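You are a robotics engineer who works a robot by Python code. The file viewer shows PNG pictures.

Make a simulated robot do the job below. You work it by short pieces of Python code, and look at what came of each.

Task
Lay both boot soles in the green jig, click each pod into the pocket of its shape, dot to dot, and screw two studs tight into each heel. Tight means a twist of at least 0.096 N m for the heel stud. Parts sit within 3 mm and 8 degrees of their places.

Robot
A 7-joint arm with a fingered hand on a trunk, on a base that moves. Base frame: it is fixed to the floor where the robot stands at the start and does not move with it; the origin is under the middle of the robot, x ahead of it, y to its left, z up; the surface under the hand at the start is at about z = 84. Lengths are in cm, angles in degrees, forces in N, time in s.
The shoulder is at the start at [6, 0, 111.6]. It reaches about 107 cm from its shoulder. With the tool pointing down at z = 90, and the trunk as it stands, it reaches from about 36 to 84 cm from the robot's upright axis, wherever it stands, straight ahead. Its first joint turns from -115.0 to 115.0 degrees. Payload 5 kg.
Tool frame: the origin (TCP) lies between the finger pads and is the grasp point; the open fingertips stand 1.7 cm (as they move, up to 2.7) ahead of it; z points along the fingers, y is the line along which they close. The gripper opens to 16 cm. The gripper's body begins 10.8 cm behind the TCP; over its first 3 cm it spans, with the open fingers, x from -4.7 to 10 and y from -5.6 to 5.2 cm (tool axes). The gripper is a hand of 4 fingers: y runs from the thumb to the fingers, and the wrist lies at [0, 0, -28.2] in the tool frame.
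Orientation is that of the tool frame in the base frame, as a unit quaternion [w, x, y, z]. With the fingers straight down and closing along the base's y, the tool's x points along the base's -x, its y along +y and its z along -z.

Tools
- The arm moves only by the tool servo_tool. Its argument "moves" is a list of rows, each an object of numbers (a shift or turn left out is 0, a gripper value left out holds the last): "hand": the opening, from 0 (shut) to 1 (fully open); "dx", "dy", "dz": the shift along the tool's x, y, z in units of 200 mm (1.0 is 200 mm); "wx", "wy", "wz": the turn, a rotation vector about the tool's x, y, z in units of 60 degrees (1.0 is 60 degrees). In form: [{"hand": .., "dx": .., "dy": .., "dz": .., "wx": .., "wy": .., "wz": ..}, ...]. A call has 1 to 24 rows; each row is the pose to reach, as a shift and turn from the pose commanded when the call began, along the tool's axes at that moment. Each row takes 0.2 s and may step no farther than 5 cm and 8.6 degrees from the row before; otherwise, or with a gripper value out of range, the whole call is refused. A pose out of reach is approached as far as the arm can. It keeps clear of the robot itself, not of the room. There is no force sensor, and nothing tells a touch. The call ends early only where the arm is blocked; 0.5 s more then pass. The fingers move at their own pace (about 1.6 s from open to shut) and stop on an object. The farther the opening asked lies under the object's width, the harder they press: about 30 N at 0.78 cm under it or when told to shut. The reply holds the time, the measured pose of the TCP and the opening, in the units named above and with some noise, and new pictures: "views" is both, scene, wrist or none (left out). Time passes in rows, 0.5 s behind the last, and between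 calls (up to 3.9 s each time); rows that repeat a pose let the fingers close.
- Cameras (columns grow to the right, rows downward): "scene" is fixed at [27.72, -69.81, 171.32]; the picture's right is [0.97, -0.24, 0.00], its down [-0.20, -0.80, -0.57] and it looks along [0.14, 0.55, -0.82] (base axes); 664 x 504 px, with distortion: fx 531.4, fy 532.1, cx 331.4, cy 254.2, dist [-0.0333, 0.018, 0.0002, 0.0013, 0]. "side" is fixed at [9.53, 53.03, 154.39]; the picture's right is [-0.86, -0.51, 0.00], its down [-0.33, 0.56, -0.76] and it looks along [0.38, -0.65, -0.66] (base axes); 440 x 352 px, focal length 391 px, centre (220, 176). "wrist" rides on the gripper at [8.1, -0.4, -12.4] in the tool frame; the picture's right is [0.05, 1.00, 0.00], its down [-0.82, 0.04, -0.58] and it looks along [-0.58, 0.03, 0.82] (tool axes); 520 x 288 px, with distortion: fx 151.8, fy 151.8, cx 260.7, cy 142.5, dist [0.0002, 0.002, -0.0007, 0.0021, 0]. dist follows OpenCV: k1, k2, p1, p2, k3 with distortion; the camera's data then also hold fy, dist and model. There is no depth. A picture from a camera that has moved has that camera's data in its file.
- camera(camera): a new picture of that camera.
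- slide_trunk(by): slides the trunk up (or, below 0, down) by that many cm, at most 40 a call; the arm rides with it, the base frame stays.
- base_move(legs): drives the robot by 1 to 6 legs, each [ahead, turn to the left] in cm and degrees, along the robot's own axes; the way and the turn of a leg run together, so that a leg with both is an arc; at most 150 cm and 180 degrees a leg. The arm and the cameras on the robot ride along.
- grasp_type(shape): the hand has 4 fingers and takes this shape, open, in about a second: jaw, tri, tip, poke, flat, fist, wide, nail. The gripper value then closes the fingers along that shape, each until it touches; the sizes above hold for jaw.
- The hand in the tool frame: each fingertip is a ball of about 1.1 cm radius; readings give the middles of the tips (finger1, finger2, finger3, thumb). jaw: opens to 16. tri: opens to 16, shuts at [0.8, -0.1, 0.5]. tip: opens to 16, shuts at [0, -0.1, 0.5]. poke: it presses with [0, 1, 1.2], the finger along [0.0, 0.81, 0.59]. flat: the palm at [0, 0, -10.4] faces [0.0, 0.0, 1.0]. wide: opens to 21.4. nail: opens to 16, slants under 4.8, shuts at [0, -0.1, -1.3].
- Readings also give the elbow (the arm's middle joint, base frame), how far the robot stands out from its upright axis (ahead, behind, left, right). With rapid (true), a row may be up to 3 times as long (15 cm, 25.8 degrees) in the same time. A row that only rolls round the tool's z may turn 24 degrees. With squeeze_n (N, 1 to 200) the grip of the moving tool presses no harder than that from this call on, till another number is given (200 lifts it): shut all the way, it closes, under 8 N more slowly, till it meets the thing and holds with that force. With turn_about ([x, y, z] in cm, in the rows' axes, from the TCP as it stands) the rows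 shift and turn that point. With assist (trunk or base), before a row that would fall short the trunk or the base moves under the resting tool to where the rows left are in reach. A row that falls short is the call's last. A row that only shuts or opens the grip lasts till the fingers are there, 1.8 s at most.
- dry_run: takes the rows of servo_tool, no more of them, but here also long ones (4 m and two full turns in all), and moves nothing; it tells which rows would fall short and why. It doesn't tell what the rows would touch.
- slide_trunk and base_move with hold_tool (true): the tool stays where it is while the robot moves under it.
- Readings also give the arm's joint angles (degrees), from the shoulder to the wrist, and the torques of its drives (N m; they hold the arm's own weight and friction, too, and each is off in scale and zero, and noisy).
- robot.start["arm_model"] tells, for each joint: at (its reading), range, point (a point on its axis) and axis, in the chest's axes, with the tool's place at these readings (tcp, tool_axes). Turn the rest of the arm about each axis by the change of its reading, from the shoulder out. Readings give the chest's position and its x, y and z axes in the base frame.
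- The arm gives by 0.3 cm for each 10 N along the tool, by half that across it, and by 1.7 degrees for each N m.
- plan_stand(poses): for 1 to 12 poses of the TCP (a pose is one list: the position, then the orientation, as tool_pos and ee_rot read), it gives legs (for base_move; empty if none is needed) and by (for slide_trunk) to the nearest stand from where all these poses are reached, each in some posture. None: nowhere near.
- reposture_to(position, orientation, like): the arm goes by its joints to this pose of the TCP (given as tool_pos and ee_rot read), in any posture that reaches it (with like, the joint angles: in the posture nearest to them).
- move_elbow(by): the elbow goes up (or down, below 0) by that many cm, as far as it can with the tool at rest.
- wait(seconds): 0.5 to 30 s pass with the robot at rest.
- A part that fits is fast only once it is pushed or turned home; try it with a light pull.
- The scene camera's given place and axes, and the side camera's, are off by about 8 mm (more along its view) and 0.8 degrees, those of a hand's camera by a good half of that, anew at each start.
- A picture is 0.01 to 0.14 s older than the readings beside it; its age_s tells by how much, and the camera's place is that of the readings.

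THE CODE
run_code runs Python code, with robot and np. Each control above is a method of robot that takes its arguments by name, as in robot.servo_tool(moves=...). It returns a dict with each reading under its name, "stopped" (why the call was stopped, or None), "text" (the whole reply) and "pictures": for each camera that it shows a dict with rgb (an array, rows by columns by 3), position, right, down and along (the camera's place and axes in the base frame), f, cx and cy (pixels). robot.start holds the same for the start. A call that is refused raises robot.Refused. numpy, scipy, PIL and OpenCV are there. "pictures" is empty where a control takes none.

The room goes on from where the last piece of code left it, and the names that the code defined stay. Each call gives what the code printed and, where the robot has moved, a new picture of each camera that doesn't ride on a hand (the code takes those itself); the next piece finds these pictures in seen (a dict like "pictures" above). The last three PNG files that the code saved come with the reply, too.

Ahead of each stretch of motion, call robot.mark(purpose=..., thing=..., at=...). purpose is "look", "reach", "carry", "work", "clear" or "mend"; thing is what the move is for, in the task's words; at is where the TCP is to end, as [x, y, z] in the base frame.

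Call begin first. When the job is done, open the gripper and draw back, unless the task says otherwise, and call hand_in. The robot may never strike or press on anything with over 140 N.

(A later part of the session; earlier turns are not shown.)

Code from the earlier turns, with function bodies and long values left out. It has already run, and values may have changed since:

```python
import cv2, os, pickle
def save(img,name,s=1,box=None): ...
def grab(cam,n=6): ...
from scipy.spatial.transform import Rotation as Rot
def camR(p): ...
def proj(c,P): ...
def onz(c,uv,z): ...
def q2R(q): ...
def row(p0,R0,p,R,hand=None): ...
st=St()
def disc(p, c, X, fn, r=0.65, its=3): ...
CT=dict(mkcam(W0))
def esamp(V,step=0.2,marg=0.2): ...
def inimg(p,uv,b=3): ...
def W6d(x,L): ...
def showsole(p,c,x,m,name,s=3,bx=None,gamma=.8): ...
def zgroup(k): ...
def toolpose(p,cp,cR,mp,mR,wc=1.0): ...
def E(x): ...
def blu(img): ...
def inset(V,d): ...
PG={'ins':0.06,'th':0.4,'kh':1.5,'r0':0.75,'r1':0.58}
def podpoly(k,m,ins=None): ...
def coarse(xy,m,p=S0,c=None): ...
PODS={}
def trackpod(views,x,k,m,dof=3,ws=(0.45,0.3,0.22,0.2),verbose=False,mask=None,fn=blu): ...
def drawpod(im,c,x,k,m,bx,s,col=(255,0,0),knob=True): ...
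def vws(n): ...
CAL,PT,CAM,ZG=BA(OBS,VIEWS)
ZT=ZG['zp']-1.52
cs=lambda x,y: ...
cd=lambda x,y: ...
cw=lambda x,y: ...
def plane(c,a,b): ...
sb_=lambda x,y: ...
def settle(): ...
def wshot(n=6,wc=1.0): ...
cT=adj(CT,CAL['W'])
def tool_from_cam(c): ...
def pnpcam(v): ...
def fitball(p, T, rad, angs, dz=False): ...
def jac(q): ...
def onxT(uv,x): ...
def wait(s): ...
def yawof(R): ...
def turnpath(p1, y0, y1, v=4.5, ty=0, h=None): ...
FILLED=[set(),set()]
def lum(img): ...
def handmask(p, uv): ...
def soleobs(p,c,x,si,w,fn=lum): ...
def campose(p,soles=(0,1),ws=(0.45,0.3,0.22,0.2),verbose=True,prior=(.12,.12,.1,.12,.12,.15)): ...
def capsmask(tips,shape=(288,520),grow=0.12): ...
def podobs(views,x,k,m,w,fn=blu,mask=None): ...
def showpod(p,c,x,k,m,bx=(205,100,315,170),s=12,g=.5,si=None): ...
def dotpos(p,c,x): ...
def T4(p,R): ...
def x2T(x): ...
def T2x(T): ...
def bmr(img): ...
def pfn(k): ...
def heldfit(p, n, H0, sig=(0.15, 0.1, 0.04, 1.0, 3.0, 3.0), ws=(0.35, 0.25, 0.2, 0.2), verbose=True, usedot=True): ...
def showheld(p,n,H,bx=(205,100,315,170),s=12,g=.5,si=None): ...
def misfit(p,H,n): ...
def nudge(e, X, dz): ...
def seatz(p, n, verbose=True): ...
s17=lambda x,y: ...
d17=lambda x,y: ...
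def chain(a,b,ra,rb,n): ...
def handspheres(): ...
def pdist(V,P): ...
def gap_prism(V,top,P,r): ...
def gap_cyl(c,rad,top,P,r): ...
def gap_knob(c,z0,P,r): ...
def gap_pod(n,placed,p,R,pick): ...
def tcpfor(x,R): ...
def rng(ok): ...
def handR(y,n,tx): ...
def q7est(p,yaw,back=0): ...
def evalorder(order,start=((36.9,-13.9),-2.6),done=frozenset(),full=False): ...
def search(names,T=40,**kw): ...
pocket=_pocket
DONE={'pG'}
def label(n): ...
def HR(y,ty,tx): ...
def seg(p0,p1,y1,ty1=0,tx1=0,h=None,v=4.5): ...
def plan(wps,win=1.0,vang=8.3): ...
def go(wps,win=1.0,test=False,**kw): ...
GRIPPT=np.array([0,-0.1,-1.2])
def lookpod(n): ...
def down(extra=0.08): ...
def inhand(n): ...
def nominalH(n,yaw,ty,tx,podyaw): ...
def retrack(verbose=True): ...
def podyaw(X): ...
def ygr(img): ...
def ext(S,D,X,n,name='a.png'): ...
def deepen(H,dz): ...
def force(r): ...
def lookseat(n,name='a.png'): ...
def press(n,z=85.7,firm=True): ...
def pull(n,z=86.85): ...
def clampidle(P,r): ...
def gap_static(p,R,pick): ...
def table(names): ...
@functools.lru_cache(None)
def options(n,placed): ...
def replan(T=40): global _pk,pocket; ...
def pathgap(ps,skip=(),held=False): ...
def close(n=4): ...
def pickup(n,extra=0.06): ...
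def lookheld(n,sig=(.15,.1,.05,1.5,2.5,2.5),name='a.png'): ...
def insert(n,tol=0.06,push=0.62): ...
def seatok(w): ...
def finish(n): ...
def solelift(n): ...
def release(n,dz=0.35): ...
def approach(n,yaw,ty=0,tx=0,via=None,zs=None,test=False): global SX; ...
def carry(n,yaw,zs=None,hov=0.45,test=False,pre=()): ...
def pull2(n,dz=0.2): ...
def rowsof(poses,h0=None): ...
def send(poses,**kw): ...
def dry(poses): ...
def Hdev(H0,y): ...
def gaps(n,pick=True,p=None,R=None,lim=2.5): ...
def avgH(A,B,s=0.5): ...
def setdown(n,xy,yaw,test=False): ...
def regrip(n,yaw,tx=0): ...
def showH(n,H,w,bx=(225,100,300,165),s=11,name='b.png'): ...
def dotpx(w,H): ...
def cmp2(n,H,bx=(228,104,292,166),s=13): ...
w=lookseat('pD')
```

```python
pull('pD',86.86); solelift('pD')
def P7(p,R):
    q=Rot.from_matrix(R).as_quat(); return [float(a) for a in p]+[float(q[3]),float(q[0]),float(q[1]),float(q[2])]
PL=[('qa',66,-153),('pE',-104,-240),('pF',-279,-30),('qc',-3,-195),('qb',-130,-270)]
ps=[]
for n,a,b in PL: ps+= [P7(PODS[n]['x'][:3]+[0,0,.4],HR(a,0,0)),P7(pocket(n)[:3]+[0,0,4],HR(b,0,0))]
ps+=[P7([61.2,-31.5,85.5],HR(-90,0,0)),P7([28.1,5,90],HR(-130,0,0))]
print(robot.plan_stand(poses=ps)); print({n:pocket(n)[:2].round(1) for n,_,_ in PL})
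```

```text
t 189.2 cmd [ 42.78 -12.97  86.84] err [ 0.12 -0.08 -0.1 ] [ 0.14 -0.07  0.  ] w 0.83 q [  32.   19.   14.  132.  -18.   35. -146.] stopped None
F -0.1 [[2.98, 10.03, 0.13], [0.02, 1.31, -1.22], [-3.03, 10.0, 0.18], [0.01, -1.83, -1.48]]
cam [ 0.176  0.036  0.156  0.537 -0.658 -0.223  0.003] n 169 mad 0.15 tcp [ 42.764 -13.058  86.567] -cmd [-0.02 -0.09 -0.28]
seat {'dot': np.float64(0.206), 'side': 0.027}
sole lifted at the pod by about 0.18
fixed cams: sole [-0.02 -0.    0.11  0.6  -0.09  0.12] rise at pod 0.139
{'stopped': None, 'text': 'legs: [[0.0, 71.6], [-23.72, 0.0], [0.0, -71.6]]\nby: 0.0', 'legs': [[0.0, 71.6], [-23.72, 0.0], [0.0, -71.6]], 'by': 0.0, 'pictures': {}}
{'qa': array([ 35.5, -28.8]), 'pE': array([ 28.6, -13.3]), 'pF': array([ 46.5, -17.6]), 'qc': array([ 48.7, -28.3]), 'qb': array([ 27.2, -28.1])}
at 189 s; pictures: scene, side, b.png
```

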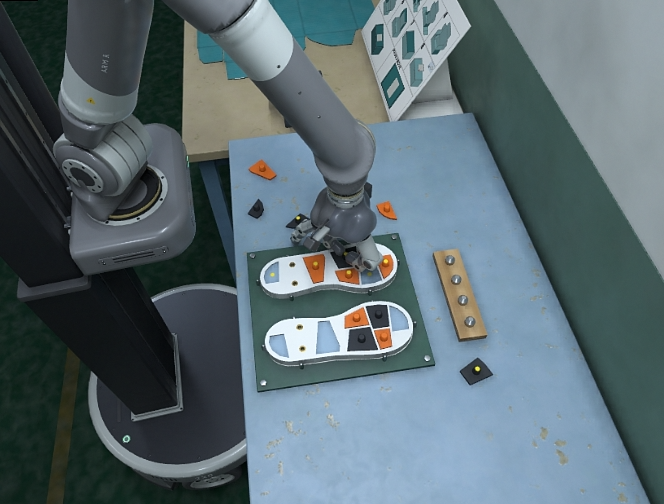

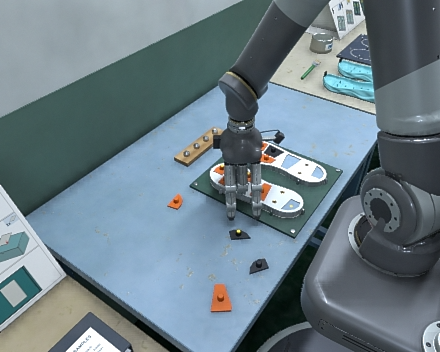

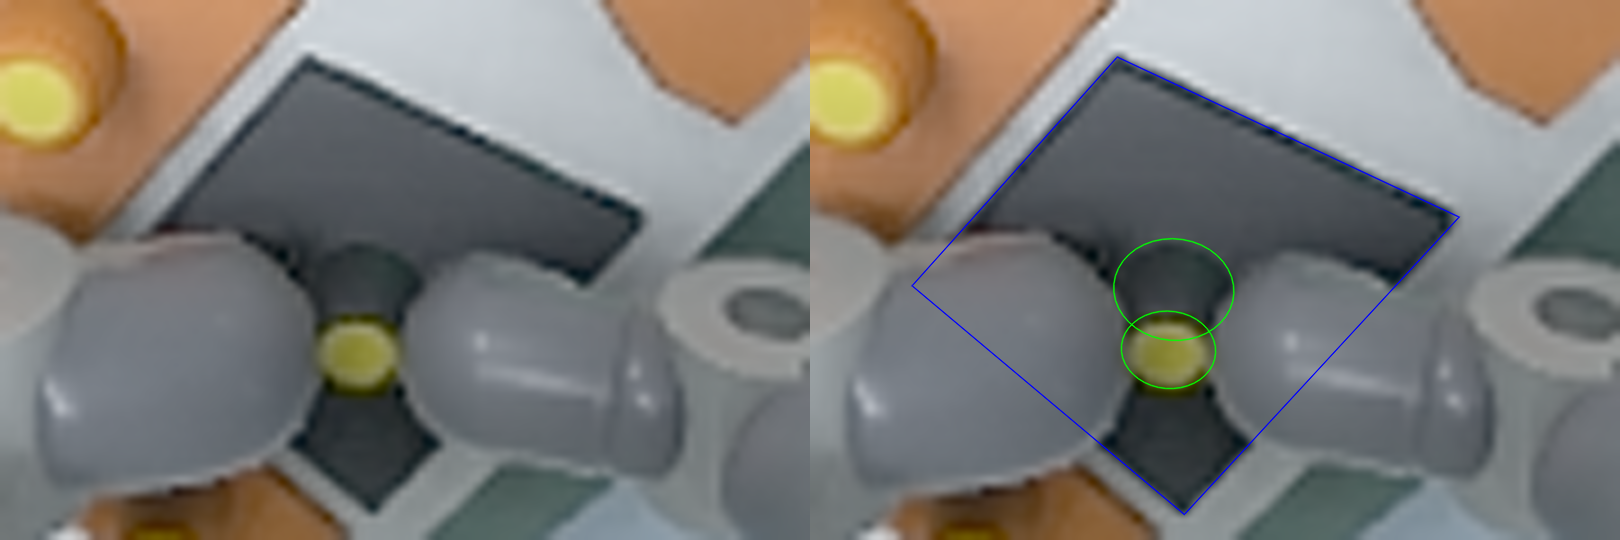

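```python
FILLED[0].add('f1'); DONE.add('pD')
def sh(ps,d,dz=0): return [[p[0]+d,p[1],p[2]-dz]+p[3:] for p in ps]
for d in (6,8,9,10,11,12,14): print(d,robot.plan_stand(poses=sh(ps,d))['text'].replace('\n',' '))
for dz in (10,20,25): print('trunk',dz,robot.plan_stand(poses=sh(ps,0,dz))['text'].replace('\n',' '))
for d,dz in ((5,10),(5,20),(8,10)): print('both',d,dz,robot.plan_stand(poses=sh(ps,d,dz))['text'].replace('\n',' '))
print(robot.dry_run(moves=[row(st.p,st.R,np.array([28.1,5,84.3]),HR(-50,0,0))])['text'].split('\n')[0])
print([ (j['range']) for j in robot.start['arm_model']['joints']] if 'joints' in robot.start['arm_model'] else robot.start['arm_model'])
```

```text
6 legs: [[0.0, -90.0], [7.5, 0.0], [0.0, 90.0]] by: 0.0
8 legs: [[0.0, -90.0], [22.5, 0.0], [0.0, 90.0]] by: 0.0
9 legs: [[0.0, -90.0], [22.5, 0.0], [0.0, 90.0]] by: 0.0
10 legs: [[0.0, -90.0], [22.5, 0.0], [0.0, 90.0]] by: 0.0
11 legs: [[0.0, -45.0], [10.61, 0.0], [0.0, 45.0]] by: 20.0
12 legs: [[0.0, -63.4], [16.77, 0.0], [0.0, 63.4]] by: 20.0
14 legs: [[0.0, -63.4], [16.77, 0.0], [0.0, 63.4]] by: 0.0
trunk 10 legs: [[0.0, 63.4], [-16.77, 0.0], [0.0, -63.4]] by: 0.0
trunk 20 legs: [[0.0, -90.0], [22.5, 0.0], [0.0, 90.0]] by: 10.0
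trunk 25 legs: [[0.0, -63.4], [16.77, 0.0], [0.0, 63.4]] by: 10.0
both 5 10 legs: [[0.0, -63.4], [16.77, 0.0], [0.0, 63.4]] by: 20.0
both 5 20 legs: [[0.0, -63.4], [16.77, 0.0], [0.0, 63.4]] by: 10.0
both 8 10 legs: [[0.0, -90.0], [22.5, 0.0], [0.0, 90.0]] by: 0.0
would fall short: row 1 (row 1: joint 4 at its end (1 is at the shoulder); short by 11.5 cm and 42.0 degrees; the last pose is in reach with the trunk moved by -20.0 cm; with assist the robot looks for a place from which the rows are in reach)
{'at': [11.74, 3.57, 9.94, 99.5, -27.97, 91.91, -119.02], 'range': [[-112.0, 112.0], [-18.0, 155.0], [-147.0, 147.0], [2.0, 147.0], [-164.0, 164.0], [-164.0, 164.0], [-172.0, 172.0]], 'point': [[6.0, 0.0, -9.99], [6.0, -0.01, 0.01], [6.7, -0.15, 11.59], [12.3, -0.62, 38.38], [25.44, -1.05, 39.4], [51.47, -1.81, 33.38], [51.47, -1.8, 26.38]], 'axis': [[0.0, 0.0, -1.0], [0.2034, 0.9791, 0.0001], [0.0609, -0.0127, 0.9981], [0.0316, 0.9994, 0.0108], [0.9739, -0.0284, -0.2251], [0.4201, 0.7573, -0.5001], [0.0001, 0.0001, -1.0]], 'slides': [False, False, False, False, False, False, False], 'tcp': [51.47, -1.8, 5.21], 'tool_axes': [[-1.0, -0.0001, -0.0001], [-0.0001, 1.0, 0.0001], [0.0001, 0.0001, -1.0]]}
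at 189 s; pictures: scene, side
```

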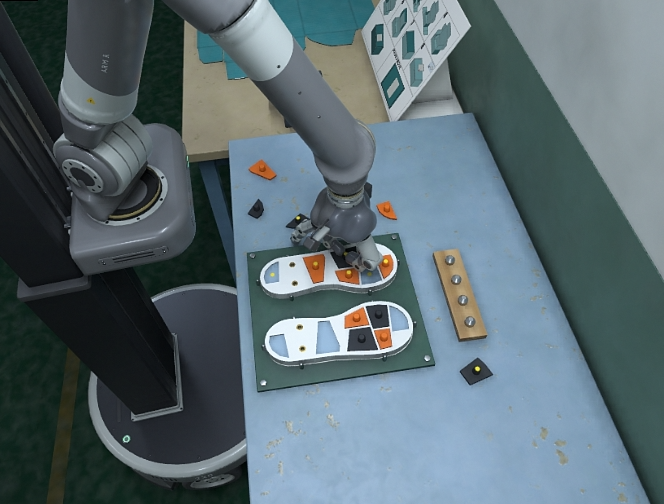

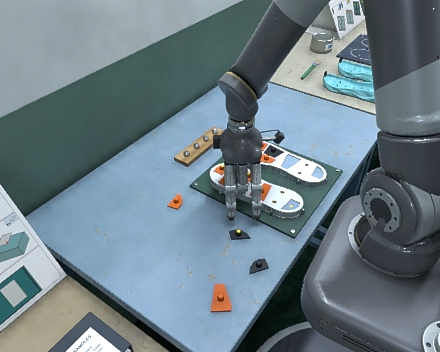

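```python
names=[f'{n}{t}' for n,_,_ in PL for t in('pick','place')]+['stud','qbhi']
for d in (0,6,8,9,10,11,12):
    print(d,[nm for nm,p in zip(names,sh(ps,d)) if (lambda r:r['legs'] is None or len(r['legs'])>0 or abs(r['by'])>0)(robot.plan_stand(poses=[p]))])
```

```text
0 ['pEplace', 'pFpick', 'qbpick', 'qbhi']
6 ['pFpick', 'qbpick', 'stud', 'qbhi']
8 ['pFpick', 'stud']
9 ['pFpick', 'stud']
10 ['pFpick', 'stud']
11 ['pFpick', 'stud']
12 ['pFpick', 'stud']
at 189 s; pictures: scene, side
```

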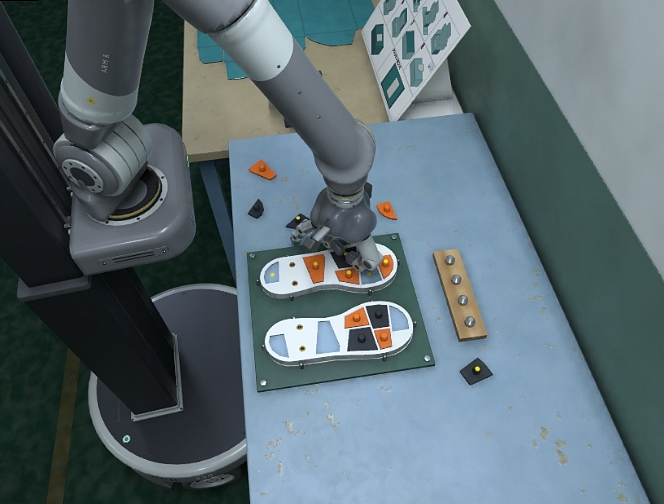

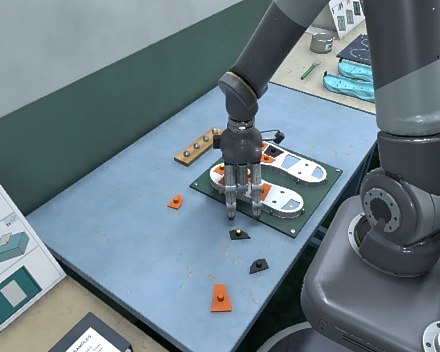

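```python
def drypath(pts):
    # pts: list of (p,yaw); a long path in few rows
    rows=[]; y0=st.yaw; p0=st.p; poses=[]
    for p,y in pts:
        k=max(1,int(np.ceil(abs(y-y0)/100)))
        for s in np.arange(1,k+1)/k: poses.append((p0+(np.array(p)-p0)*s,HR(y0+(y-y0)*s,0,0),0))
        y0,p0=y,np.array(p,float)
    return robot.dry_run(moves=rowsof(poses))['text'].split('\n')[0]
for d in (0,8,10,12):
    D=np.array([d,0,0])
    print(d,'pF',drypath([(D+[45,-13,90],-100),(D+[59.2,-40.1,90],-279),(D+[59.2,-40.1,84.3],-279)]))
    print(d,'stud',drypath([(D+[45,-13,90],-50),(D+[61.2,-31.5,90],-90),(D+[61.2,-31.5,85],-90)]))
    print(d,'qb',drypath([(D+[40,-5,90],-50),(D+[28.1,5,90],-130),(D+[28.1,5,84.3],-130),(D+[28.1,5,90],-130),(D+[27.2,-28.1,90],-270),(D+[27.2,-28.1,86],-270)]))
    print(d,'qa',drypath([(D+[42,-13,90],33),(D+[31.1,16,90],66),(D+[31.1,16,84.3],66),(D+[31.1,16,90],66),(D+[35.5,-28.8,90],-153),(D+[36,0,84.3],-104),(D+[28.6,-13.3,90],-240)]))
```

```text
0 pF would fall short: row 4, 5 (row 4: joint 7 at its end (1 is at the shoulder); short by 1.6 cm and 28.0 degrees; another posture of the arm reaches the last pose; with assist the robot looks for a place from which the rows are in reach)
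0 stud every row is in reach
0 qb would fall short: row 2, 3, 4, 5, 6, 7 (row 2: joint 4 at its end (1 is at the shoulder); short by 8.8 cm and 44.0 degrees; another posture of the arm reaches the last pose; with assist the robot looks for a place from which the rows are in reach)
0 qa would fall short: row 5, 6, 9, 10 (row 5: joint 4 at its end (1 is at the shoulder); short by 12.8 cm and 62.0 degrees; the last pose is in reach with the trunk moved by -10.0 cm; with assist the robot looks for a place from which the rows are in reach)
8 pF would fall short: row 4, 5 (row 4: joint 7 at its end (1 is at the shoulder); short by 1.9 cm and 35.0 degrees; another posture of the arm reaches the last pose; with assist the robot looks for a place from which the rows are in reach)
8 stud every row is in reach
8 qb would fall short: row 6, 7 (row 6: joint 7 at its end (1 is at the shoulder); short by 0.9 cm and 17.0 degrees; another posture of the arm reaches the last pose; with assist the robot looks for a place from which the rows are in reach)
8 qa would fall short: row 10 (row 10: joint 7 at its end (1 is at the shoulder); short by 0.6 cm and 21.0 degrees; another posture of the arm reaches the last pose; with assist the robot looks for a place from which the rows are in reach)
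10 pF would fall short: row 4, 5 (row 4: joint 7 at its end (1 is at the shoulder); short by 2.1 cm and 38.0 degrees; another posture of the arm reaches the last pose; with assist the robot looks for a place from which the rows are in reach)
10 stud every row is in reach
10 qb would fall short: row 6, 7 (row 6: joint 7 at its end (1 is at the shoulder); short by 0.8 cm and 16.0 degrees; another posture of the arm reaches the last pose; with assist the robot looks for a place from which the rows are in reach)
10 qa would fall short: row 10 (row 10: joint 7 at its end (1 is at the shoulder); short by 0.5 cm and 21.0 degrees; another posture of the arm reaches the last pose; with assist the robot looks for a place from which the rows are in reach)
12 pF would fall short: row 4, 5 (row 4: joint 7 at its end (1 is at the shoulder); short by 2.3 cm and 41.0 degrees; another posture of the arm reaches the last pose; with assist the robot looks for a place from which the rows are in reach)
12 stud every row is in reach
12 qb would fall short: row 6, 7 (row 6: joint 7 at its end (1 is at the shoulder); short by 0.8 cm and 16.0 degrees; another posture of the arm reaches the last pose; with assist the robot looks for a place from which the rows are in reach)
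12 qa would fall short: row 10 (row 10: joint 7 at its end (1 is at the shoulder); short by 0.5 cm and 22.0 degrees; another posture of the arm reaches the last pose; with assist the robot looks for a place from which the rows are in reach)
at 189 s; pictures: scene, side
```

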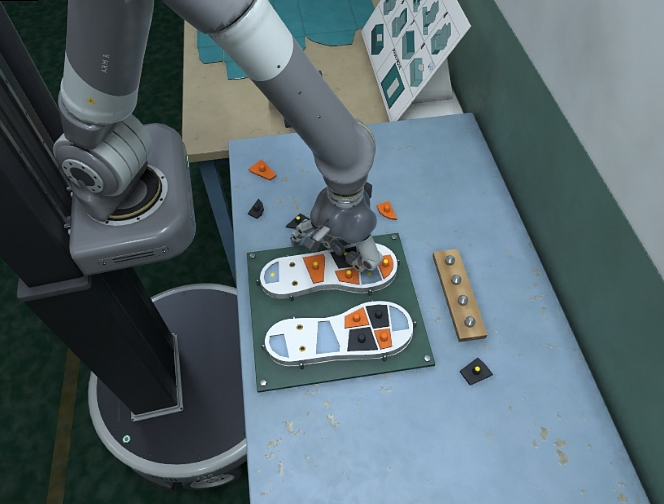

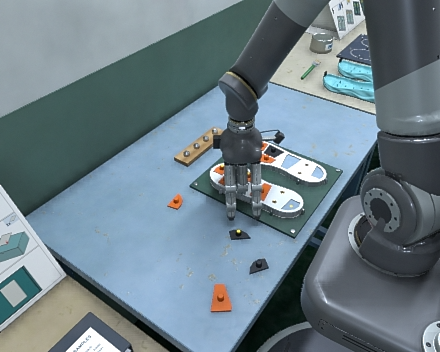

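```python
def rowsof(poses,h0=None):
    rows=[]; prev=np.zeros(3); h=h0
    for p,R,hh in poses:
        r=row(st.p,st.R,p,R,hh if (h is not None and abs(hh-h)>1e-6) else None); h=hh if h is not None else None
        v=np.array([r.get('wx',0),r.get('wy',0),r.get('wz',0)]); a=np.linalg.norm(v)
        if a>1e-3:
            v=min([v*(a+6*k)/a for k in(-1,0,1)],key=lambda u:np.linalg.norm(u-prev))
        r['wx'],r['wy'],r['wz']=[float(t) for t in v]; prev=v; rows.append(r)
    return rows
for d in (8,10,12):
    D=np.array([d,0,0])
    print(d,'pF',drypath([(D+[45,-13,90],-100),(D+[59.2,-40.1,90],-279),(D+[59.2,-40.1,84.3],-279)]))
    print(d,'qb',drypath([(D+[40,-5,90],-50),(D+[28.1,5,90],-130),(D+[28.1,5,84.3],-130),(D+[28.1,5,90],-130),(D+[27.2,-28.1,90],-270),(D+[27.2,-28.1,86],-270)]))
    print(d,'qa',drypath([(D+[42,-13,90],33),(D+[31.1,16,90],66),(D+[31.1,16,84.3],66),(D+[31.1,16,90],66),(D+[35.5,-28.8,90],-153),(D+[36,0,84.3],-104),(D+[28.6,-13.3,90],-240)]))
S=grab('scene',2); print([onz(CAM['S'],np.array(u,float),0).round(0) for u in [(0,250),(0,503),(90,380),(0,100)]])
```

```text
8 pF every row is in reach
8 qb every row is in reach
8 qa every row is in reach
10 pF every row is in reach
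10 qb every row is in reach
10 qa every row is in reach
12 pF every row is in reach
12 qb every row is in reach
12 qa every row is in reach
[array([-76.,  81.,   0.]), array([-65., -18.,   0.]), array([-39.,  16.,   0.]), array([-88., 180.,   0.])]
at 189 s; pictures: scene, side
```

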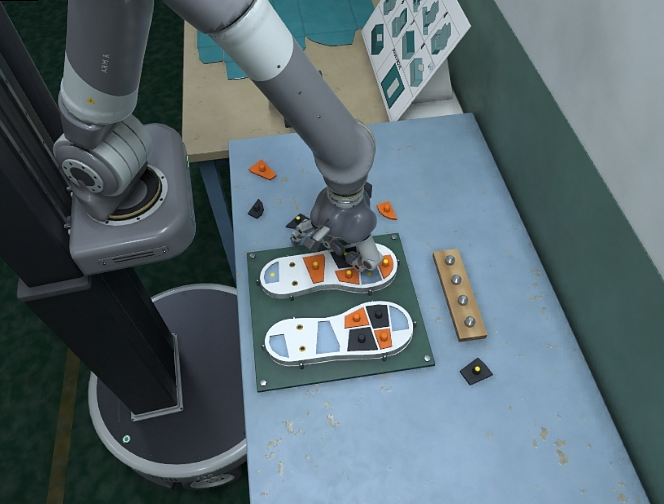

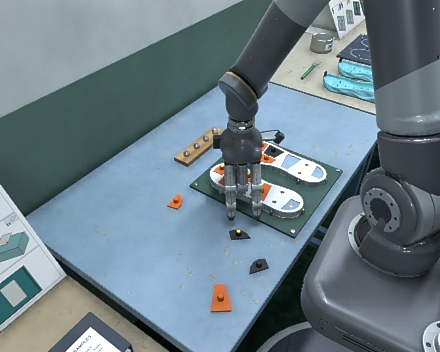

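```python
n='qa'; yaw=66; R=HR(yaw,0,0); hv=PODS[n]['x'][:3]+[0,0,1.62+2.2]-R@GRIPPT
p0=np.r_[st.p[:2],90.0]; p1=np.r_[hv[0]+11,hv[1],90.0]
release('pD',0.33)
robot.mark(purpose='reach',thing=label(n),at=[float(a) for a in hv-[0,0,2.2]])
p0=np.r_[st.p[:2],90.0]
r=go([(st.p+[0,0,1.2],None,None,1.0),(p0,None,None,2.2)]+seg(p0,p1,yaw,0,0)); st.yaw,st.ty,st.tx=yaw,0,0
def meanpose(k=6):
    P=[];Q=[]
    for i in range(k):
        c=robot.camera(camera='wrist'); p=c['pictures']['wrist']; Rc=camR(p).T@CT['R']; P.append(p['position']-Rc@CT['C']); Q.append(Rc)
        if 'tool_pos' in c: P.append(np.array(c['tool_pos'])); Q.append(q2R(c['ee_rot']))
    P.append(st.mp); Q.append(st.mR)
    return np.array(P),Rot.from_matrix(Q).mean().as_matrix()
settle(); PA,RA=meanpose(); print(PA.round(2))
r=robot.base_move(legs=[[-11,0]]); print(r['text'])
st.mp=np.array(r['tool_pos']); st.mR=q2R(r['ee_rot']); st.r=r
settle(); PB,RB=meanpose(); print(PB.round(2)); print(PB.mean(0)-PA.mean(0),np.degrees(Rot.from_matrix(RB@RA.T).as_rotvec()))
```

```text
t 190.1 cmd [ 42.78 -12.97  86.51] err [ 0.05 -0.11 -0.03] [ 0.18 -0.18  0.  ] w 1.69 q [  32.   19.   14.  132.  -18.   34. -145.] stopped None
[[3.05, 10.48, -0.05], [0.02, 1.76, -1.24], [-3.07, 10.28, 0.01], [-0.02, -2.29, -1.48]]
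t 192.6 cmd [42.01 16.09 90.  ] err [ 0.09 -0.12 -0.12] [-0.16  0.03 -0.08] w 2.16 q [   4.   17.   30.  130.  -26.   42. -130.] stopped None
[[42.24 16.09 89.95]
 [42.24 16.09 89.95]
 [42.24 16.09 89.95]
 [42.24 16.09 89.95]
 [42.24 16.09 89.95]
 [42.24 16.09 89.95]
 [42.1  15.97 89.88]]
time: 194.2
tool_pos: [31.22, 15.86, 90.0]
ee_rot: [0.001, -0.543, 0.839, 0.001]
grip_width: 2.16
shape: nail
fingertips: [[2.92, 12.4, -1.55], [-0.01, 2.13, -1.25], [-2.93, 12.33, -1.49], [0.01, -2.25, -1.45]]
joint angles: [4.1, 16.9, 30.5, 130.2, -25.3, 41.7, -129.6]
joint torques: [0.18, -14.94, 1.8, -8.54, 0.07, 0.2, 0.07]
elbow: [9.68, 0.99, 147.55]
trunk travel left (down, up): [-72.5, 26.5]
robot x, y, heading: [-10.88, -0.03, 0.1]
stands out: [50.9, 30.2, 34.5, 34.5]
chest position: [-11.11, 0.01, 111.6]
chest axes: [[1.0, -0.0005, -0.0003], [0.0005, 1.0, -0.0001], [0.0003, 0.0001, 1.0]]
[[31.13 16.11 89.99]
 [31.13 16.11 89.99]
 [31.13 16.11 89.99]
 [31.13 16.11 89.99]
 [31.13 16.11 89.99]
 [31.13 16.11 89.99]
 [31.22 15.86 90.  ]]
[-11.078  -0.006   0.055] [ 0.178 -0.06  -0.056]
at 194 s; pictures: scene, side
```

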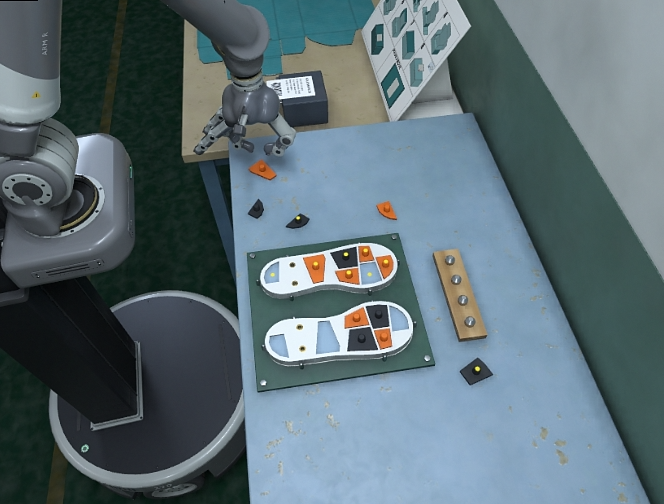

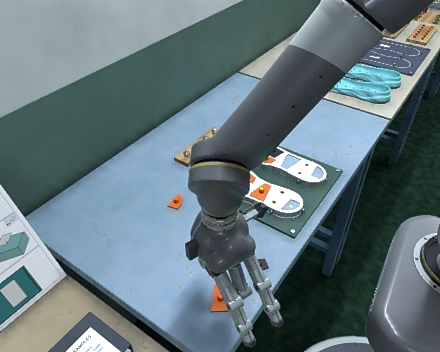

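```python
st.p=st.p+[-11.08,0,0]; print([onz(CAM['S'],np.array(u,float),ZT).round(1) for u in [(229,141),(236,250)]])
n='qa'; hv=PODS[n]['x'][:3]+[0,0,1.62+2.2]-st.R@GRIPPT
r=go([(hv,None,None,1.8)]); st.n=n; SX,S,D=retrack(); w=lookpod(n); print(gaps(n))
```

```text
[array([25. , 27.4, 83.9]), array([22.4, -4.4, 83.9])]
t 195.2 cmd [31.01 16.09 86.53] err [-0.02  0.01 -0.11] [ 0.16 -0.03 -0.18] w 2.16 q [   1.   22.   28.  131.  -29.   36. -124.] stopped None
sole 0 [ 39.765 -14.789  -4.371] moved [-0.    0.01 -0.02] vs jig [-0.01 -0.01  0.51] n 418 0.14
sole 1 [ 38.46  -28.386  -4.948] moved [-0.01  0.01  0.07] vs jig [-0.06  0.13 -0.16] n 532 0.16
pod [ 31.054  16.138  83.906   0.      0.    214.833] mad 0.1 111
was [ 31.103  16.047 214.474]
to grip [-0.056  0.112 -2.16 ] tips [[2.92, 12.4, -1.55], [-0.01, 2.13, -1.25], [-2.93, 12.33, -1.49], [0.01, -2.25, -1.45]]
{}
at 195 s; pictures: scene, side, a.png
```

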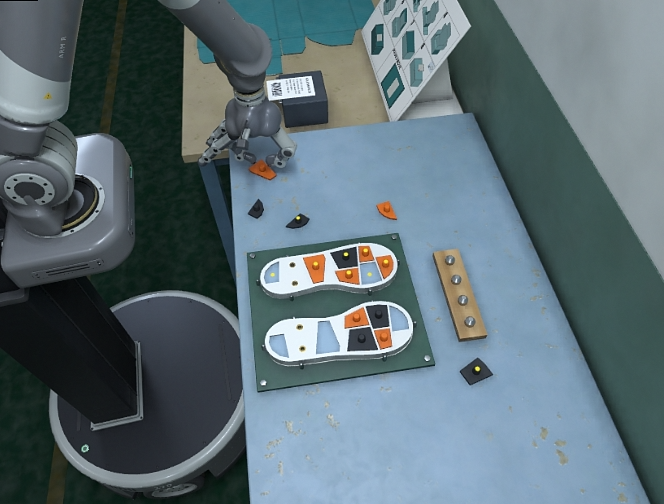

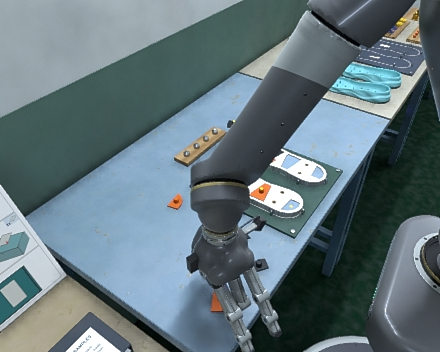

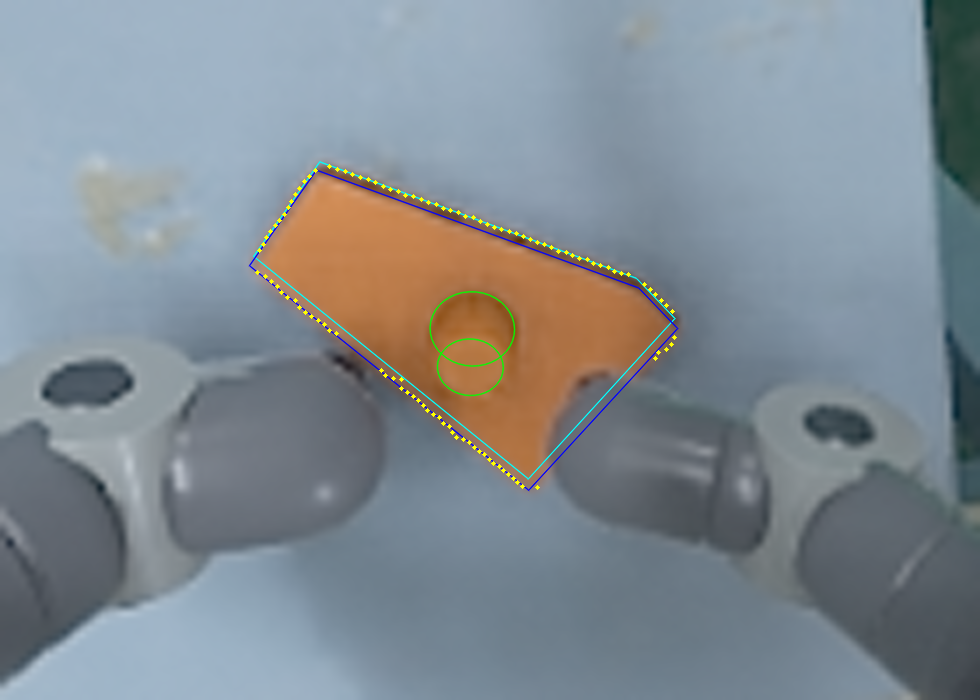

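```python
pickup('qa'); st.Hpick=st.H.copy(); st.wpick=st.w; ps=carry('qa',-153,test=True); print(pathgap(ps,skip=('qa',)))
p,R,h=ps[-1]; print(gaps('qa',False,p-[0,0,.9],R))
```

```text
t 196.3 cmd [30.96 16.2  84.31] err [ 0.29 -0.13 -0.02] [ 0.16 -0.03 -0.18] w 2.16 q [  -1.   25.   26.  131.  -31.   33. -120.] stopped None
[-0.47, -15.59, 1.59, -6.36, -0.02, -0.08, 0.14]
F 2.6
t 197.4 cmd [30.96 16.2  84.31] err [ 0.27 -0.11 -0.06] [ 0.16 -0.03 -0.08] w 1.05 q [  -1.   25.   26.  131.  -31.   33. -120.] stopped None
[[3.03, 12.31, -1.33], [-0.02, 1.48, -1.23], [-3.0, 12.33, -1.48], [-0.05, -1.84, -1.51]] [-0.19, -16.67, 1.34, -6.72, -0.08, -0.07, 0.18]
held dev [ 0.04  0.05  0.   -1.15  0.63 -0.58 -0.08] at [ 0.052 -0.022  0.401] mad 0.06 88 sd [0.03 0.02 0.04 0.66 0.8  0.34]
24 {'rapid': True} every row is in reach
{'pC': (1.88, 14), 'pD': (1.46, 14), 'pB': (1.72, 15), 'qg': (1.51, 17), 'qd': (1.41, 18), 'qe': (1.37, 18), 'qf': (1.48, 19), 'jigh': (1.07, 23), 'jigi': (1.67, 23)}
{'platei': 0.8, 'jigi': 1.53}
at 197 s; pictures: scene, side, c.png
```

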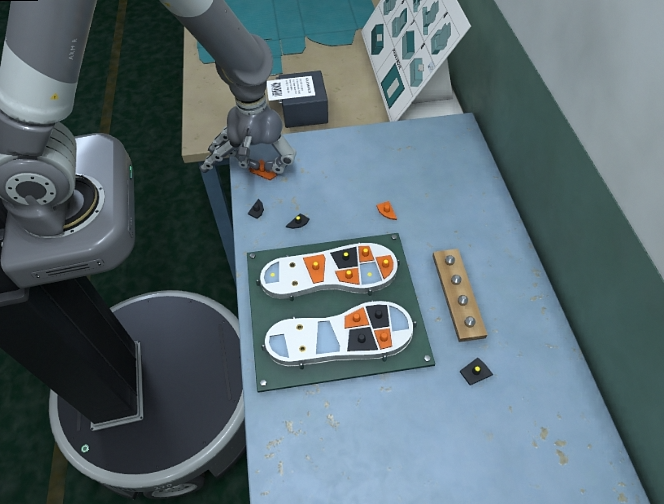

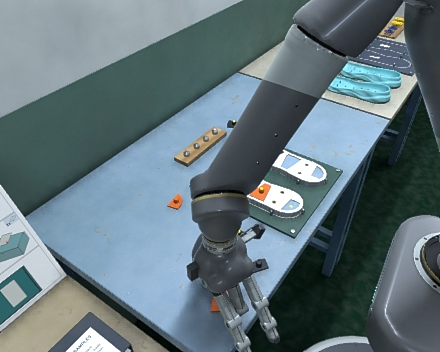

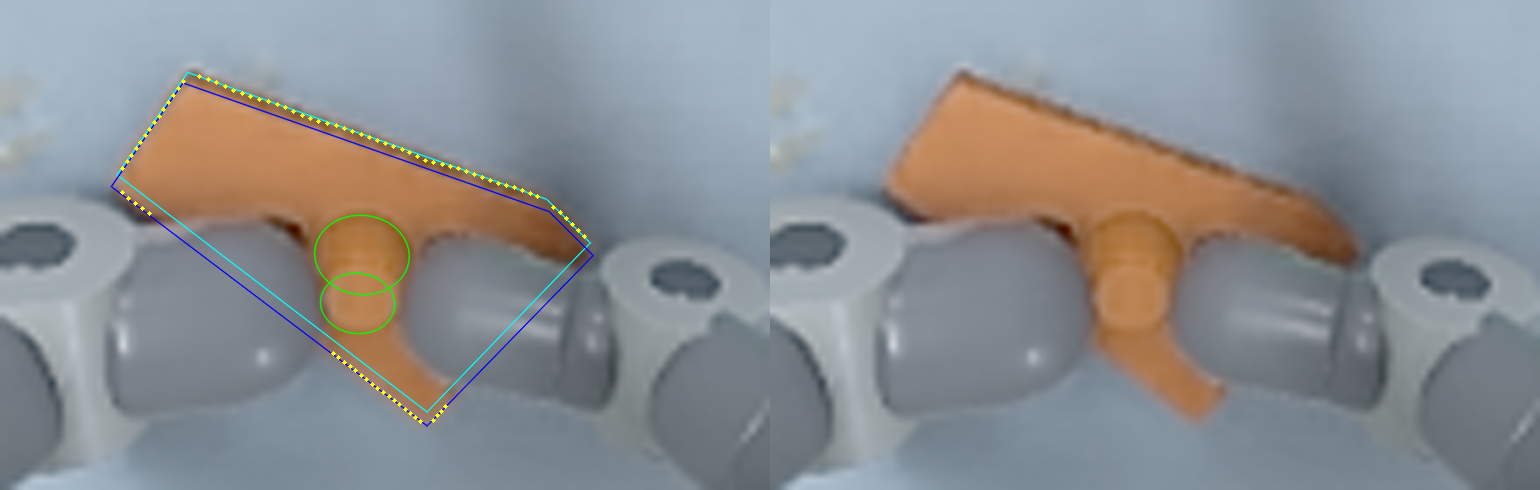

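```python
w=carry('qa',-153); misfit(w,st.Hpick,'qa')
```

```text
t 202.9 cmd [ 35.41 -28.88  87.25] err [ 0.23 -0.21 -0.21] [ 0.03 -0.11  0.13] w 0.77 q [ 18.  31. -21. 112.   4.  46.   3.] stopped None
yaw -154.4 [[2.95, 10.86, -0.26], [-0.09, 1.43, -1.23], [-2.98, 10.92, -0.25], [0.06, -1.71, -1.39]] [-0.37, -21.6, -3.08, -9.19, -0.05, -0.15, 0.17]
cam [ 0.109 -0.078  0.061  0.025  0.014 -0.162 -0.018] n 148 mad 0.2 tcp [ 35.565 -28.991  87.122] -cmd [ 0.16 -0.11 -0.13]
held dev [ 0.09  0.   -0.   -0.38  1.26 -1.01 -0.01] at [ 0.118 -0.086  0.397] mad 0.08 81 sd [0.03 0.02 0.04 0.78 0.85 0.39]
to go [-0.189  0.025 -0.744 -0.75 ] tilt [-1.4 -0.3]
to go [-0.158  0.111 -0.74  -0.316] tilt [-1.1  0.7]
at 203 s; pictures: scene, side, a.png
```

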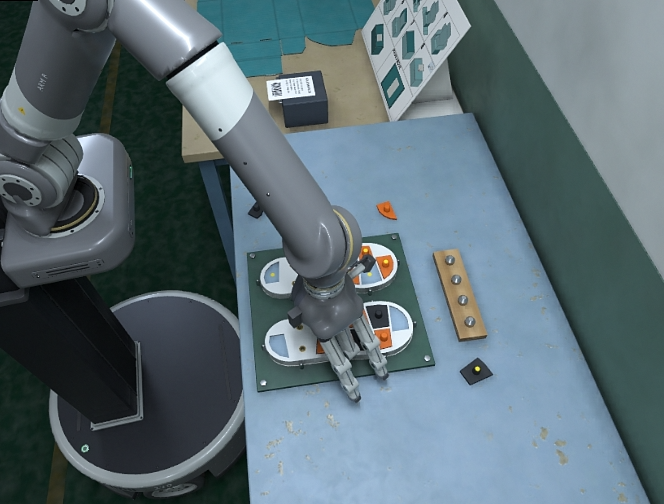

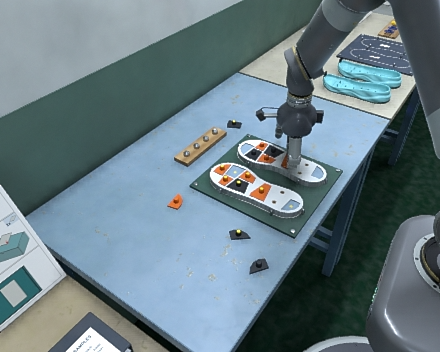

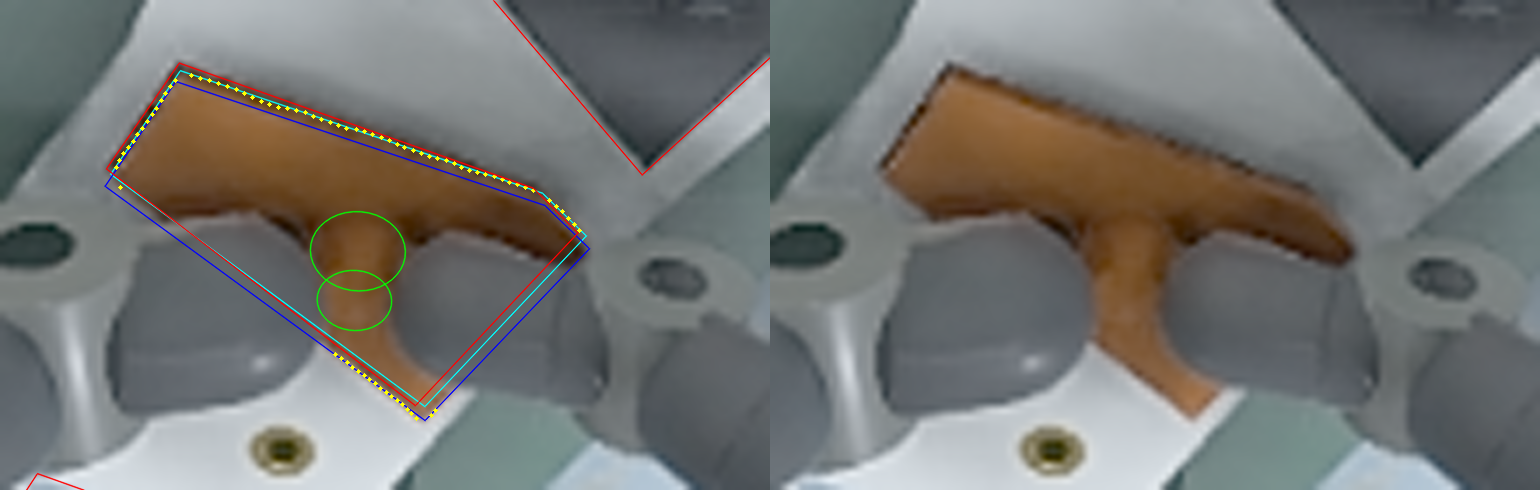

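```python
st.H=avgH(st.H,T4([0,-0.05,0],np.eye(3))@st.Hpick,0.3); st.e,st.X=misfit(w,st.H,'qa')
insert('qa',push=0.9); w=lookseat('qa')
```

```text
to go [-0.173  0.037 -0.743 -0.619] tilt [-1.3  0. ]
t 204.4 cmd [ 35.23 -28.84  85.61] err [ 0.08 -0.25  0.74] [ 0.07 -0.34  0.05] w 1.2 q [ 19.  31. -20. 113.   6.  45.   3.] stopped None
F 19.4 [[2.95, 10.86, -0.26], [0.03, 1.49, -1.31], [-2.98, 10.92, -0.25], [0.04, -1.63, -1.57]] zoff 0.09
cam [ 0.048 -0.009 -0.083  0.1    0.052 -0.052 -0.034] n 164 mad 0.18 tcp [ 35.366 -28.881  86.359] -cmd [ 0.13 -0.04  0.75]
seat {}
at 204 s; pictures: scene, side, a.png
```

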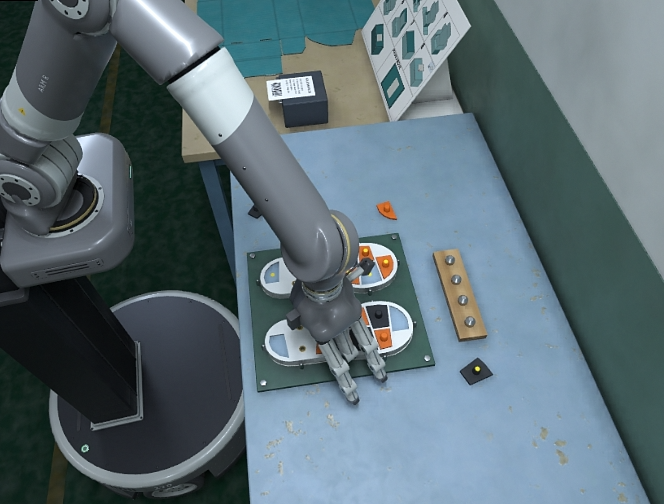

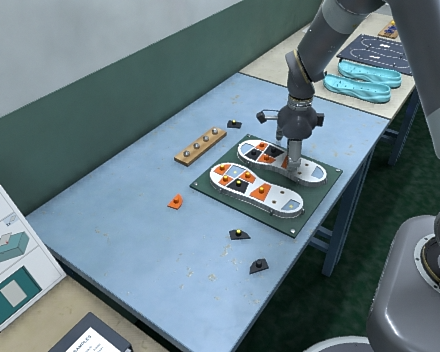

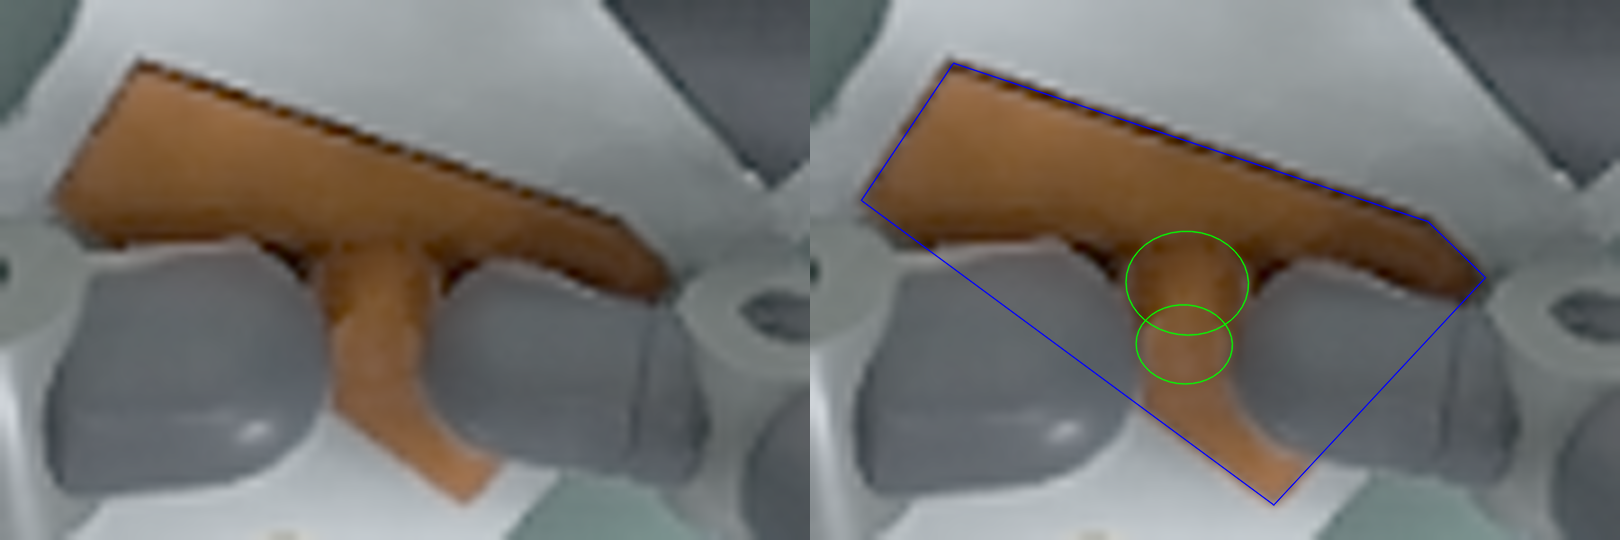

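```python
pull('qa',86.84); solelift('qa')
```

```text
t 205.5 cmd [ 35.23 -28.84  86.93] err [ 0.13 -0.23 -0.18] [ 0.14 -0.09 -0.06] w 0.81 q [ 18.  31. -21. 113.   5.  46.   3.] stopped None
F -0.4 [[2.98, 9.96, 0.21], [-0.07, 1.39, -1.15], [-3.06, 9.98, 0.23], [-0.04, -1.61, -1.52]]
cam [ 0.314 -0.027  0.063  0.565 -0.823 -0.483 -0.013] n 160 mad 0.17 tcp [ 35.395 -28.88   86.678] -cmd [ 0.16 -0.04 -0.25]
seat {}
sole lifted at the pod by about 0.14
fixed cams: sole [-0.01  0.01  0.12 -1.02 -0.09  0.1 ] rise at pod 0.128
at 206 s; pictures: scene, side, b.png
```

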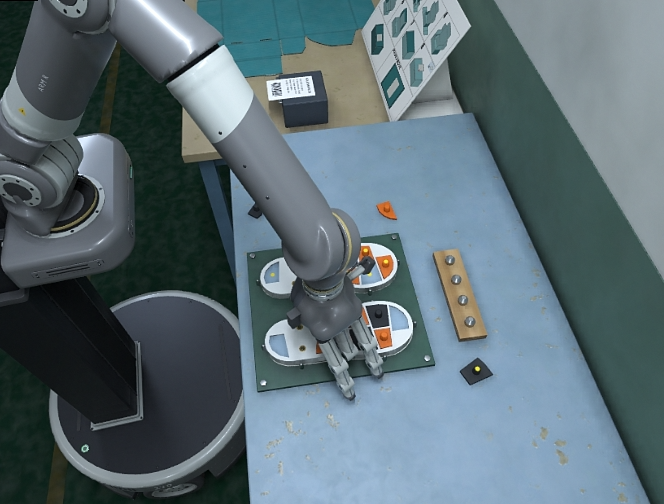

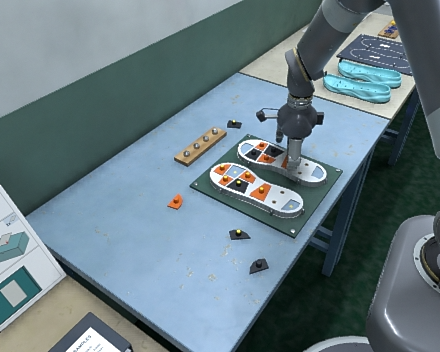

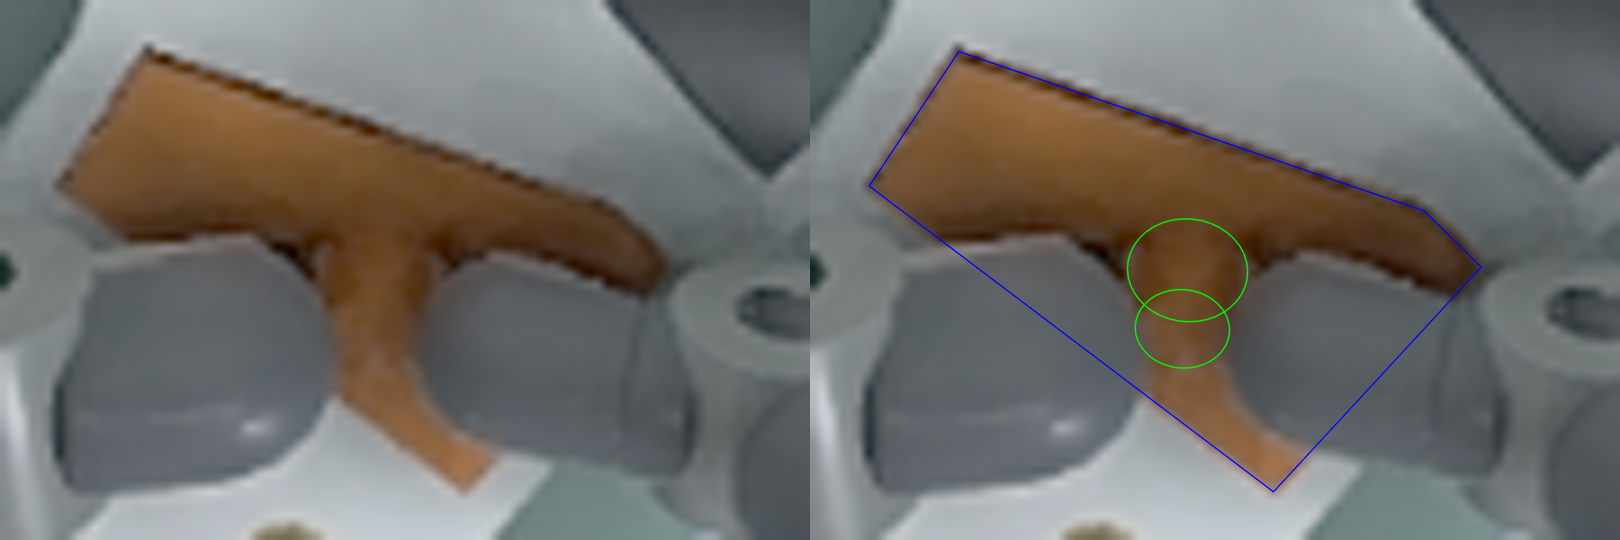

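```python
FILLED[1].add('mid'); DONE.add('qa')
ps=approach('pE',-104,test=True); g=pathgap(ps,skip=('pE','qa')); print(g)
assert all(v[0]>0.3 for v in g.values())
release('qa',0.3); w=approach('pE',-104); print(gaps('pE'))
```

```text
12 {} every row is in reach
{'jigh': (1.19, 0), 'jigi': (1.91, 0), 'qd': (1.59, 4), 'qf': (1.55, 3), 'qe': (1.59, 4), 'qg': (1.93, 5), 'pB': (1.33, 6), 'pC': (1.22, 6), 'pD': (1.16, 7)}
t 206.4 cmd [ 35.23 -28.84  86.63] err [ 0.17 -0.12 -0.22] [ 0.02 -0.11  0.05] w 1.67 q [ 18.  31. -21. 113.   5.  46.   3.] stopped None
[[3.05, 10.36, 0.11], [0.01, 1.94, -1.14], [-3.07, 10.38, 0.02], [0.0, -2.07, -1.46]]
t 209.3 cmd [36.13 -0.42 86.53] err [-0.05 -0.07 -0.13] [ 0.32 -0.04 -0.13] w 2.08 q [ -5.  21.  -6. 128.  -4.  36.  -0.] stopped None
sole 0 [ 39.77  -14.791  -4.381] moved [ 0.01 -0.   -0.01] vs jig [-0.   -0.01  0.5 ] n 452 0.14
sole 1 [ 38.454 -28.37   -4.855] moved [-0.01  0.02  0.09] vs jig [-0.06  0.14 -0.07] n 454 0.16
cam [ 0.052 -0.088 -0.03  -0.    -0.034 -0.084  0.002] n 142 mad 0.13 tcp [36.138 -0.375 86.419] -cmd [ 0.01  0.04 -0.11]
pod [ 36.002  -0.419  83.906   0.      0.    131.08 ] mad 0.13 72
was [ 36.033  -0.392 131.018]
to grip [-0.038 -0.064 -2.092] tips [[3.01, 12.4, -1.49], [-0.01, 2.09, -1.22], [-3.06, 12.18, -1.31], [0.03, -2.3, -1.41]]
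{'platei': 1.04, 'jigi': 2.13}
at 209 s; pictures: scene, side, a.png
```

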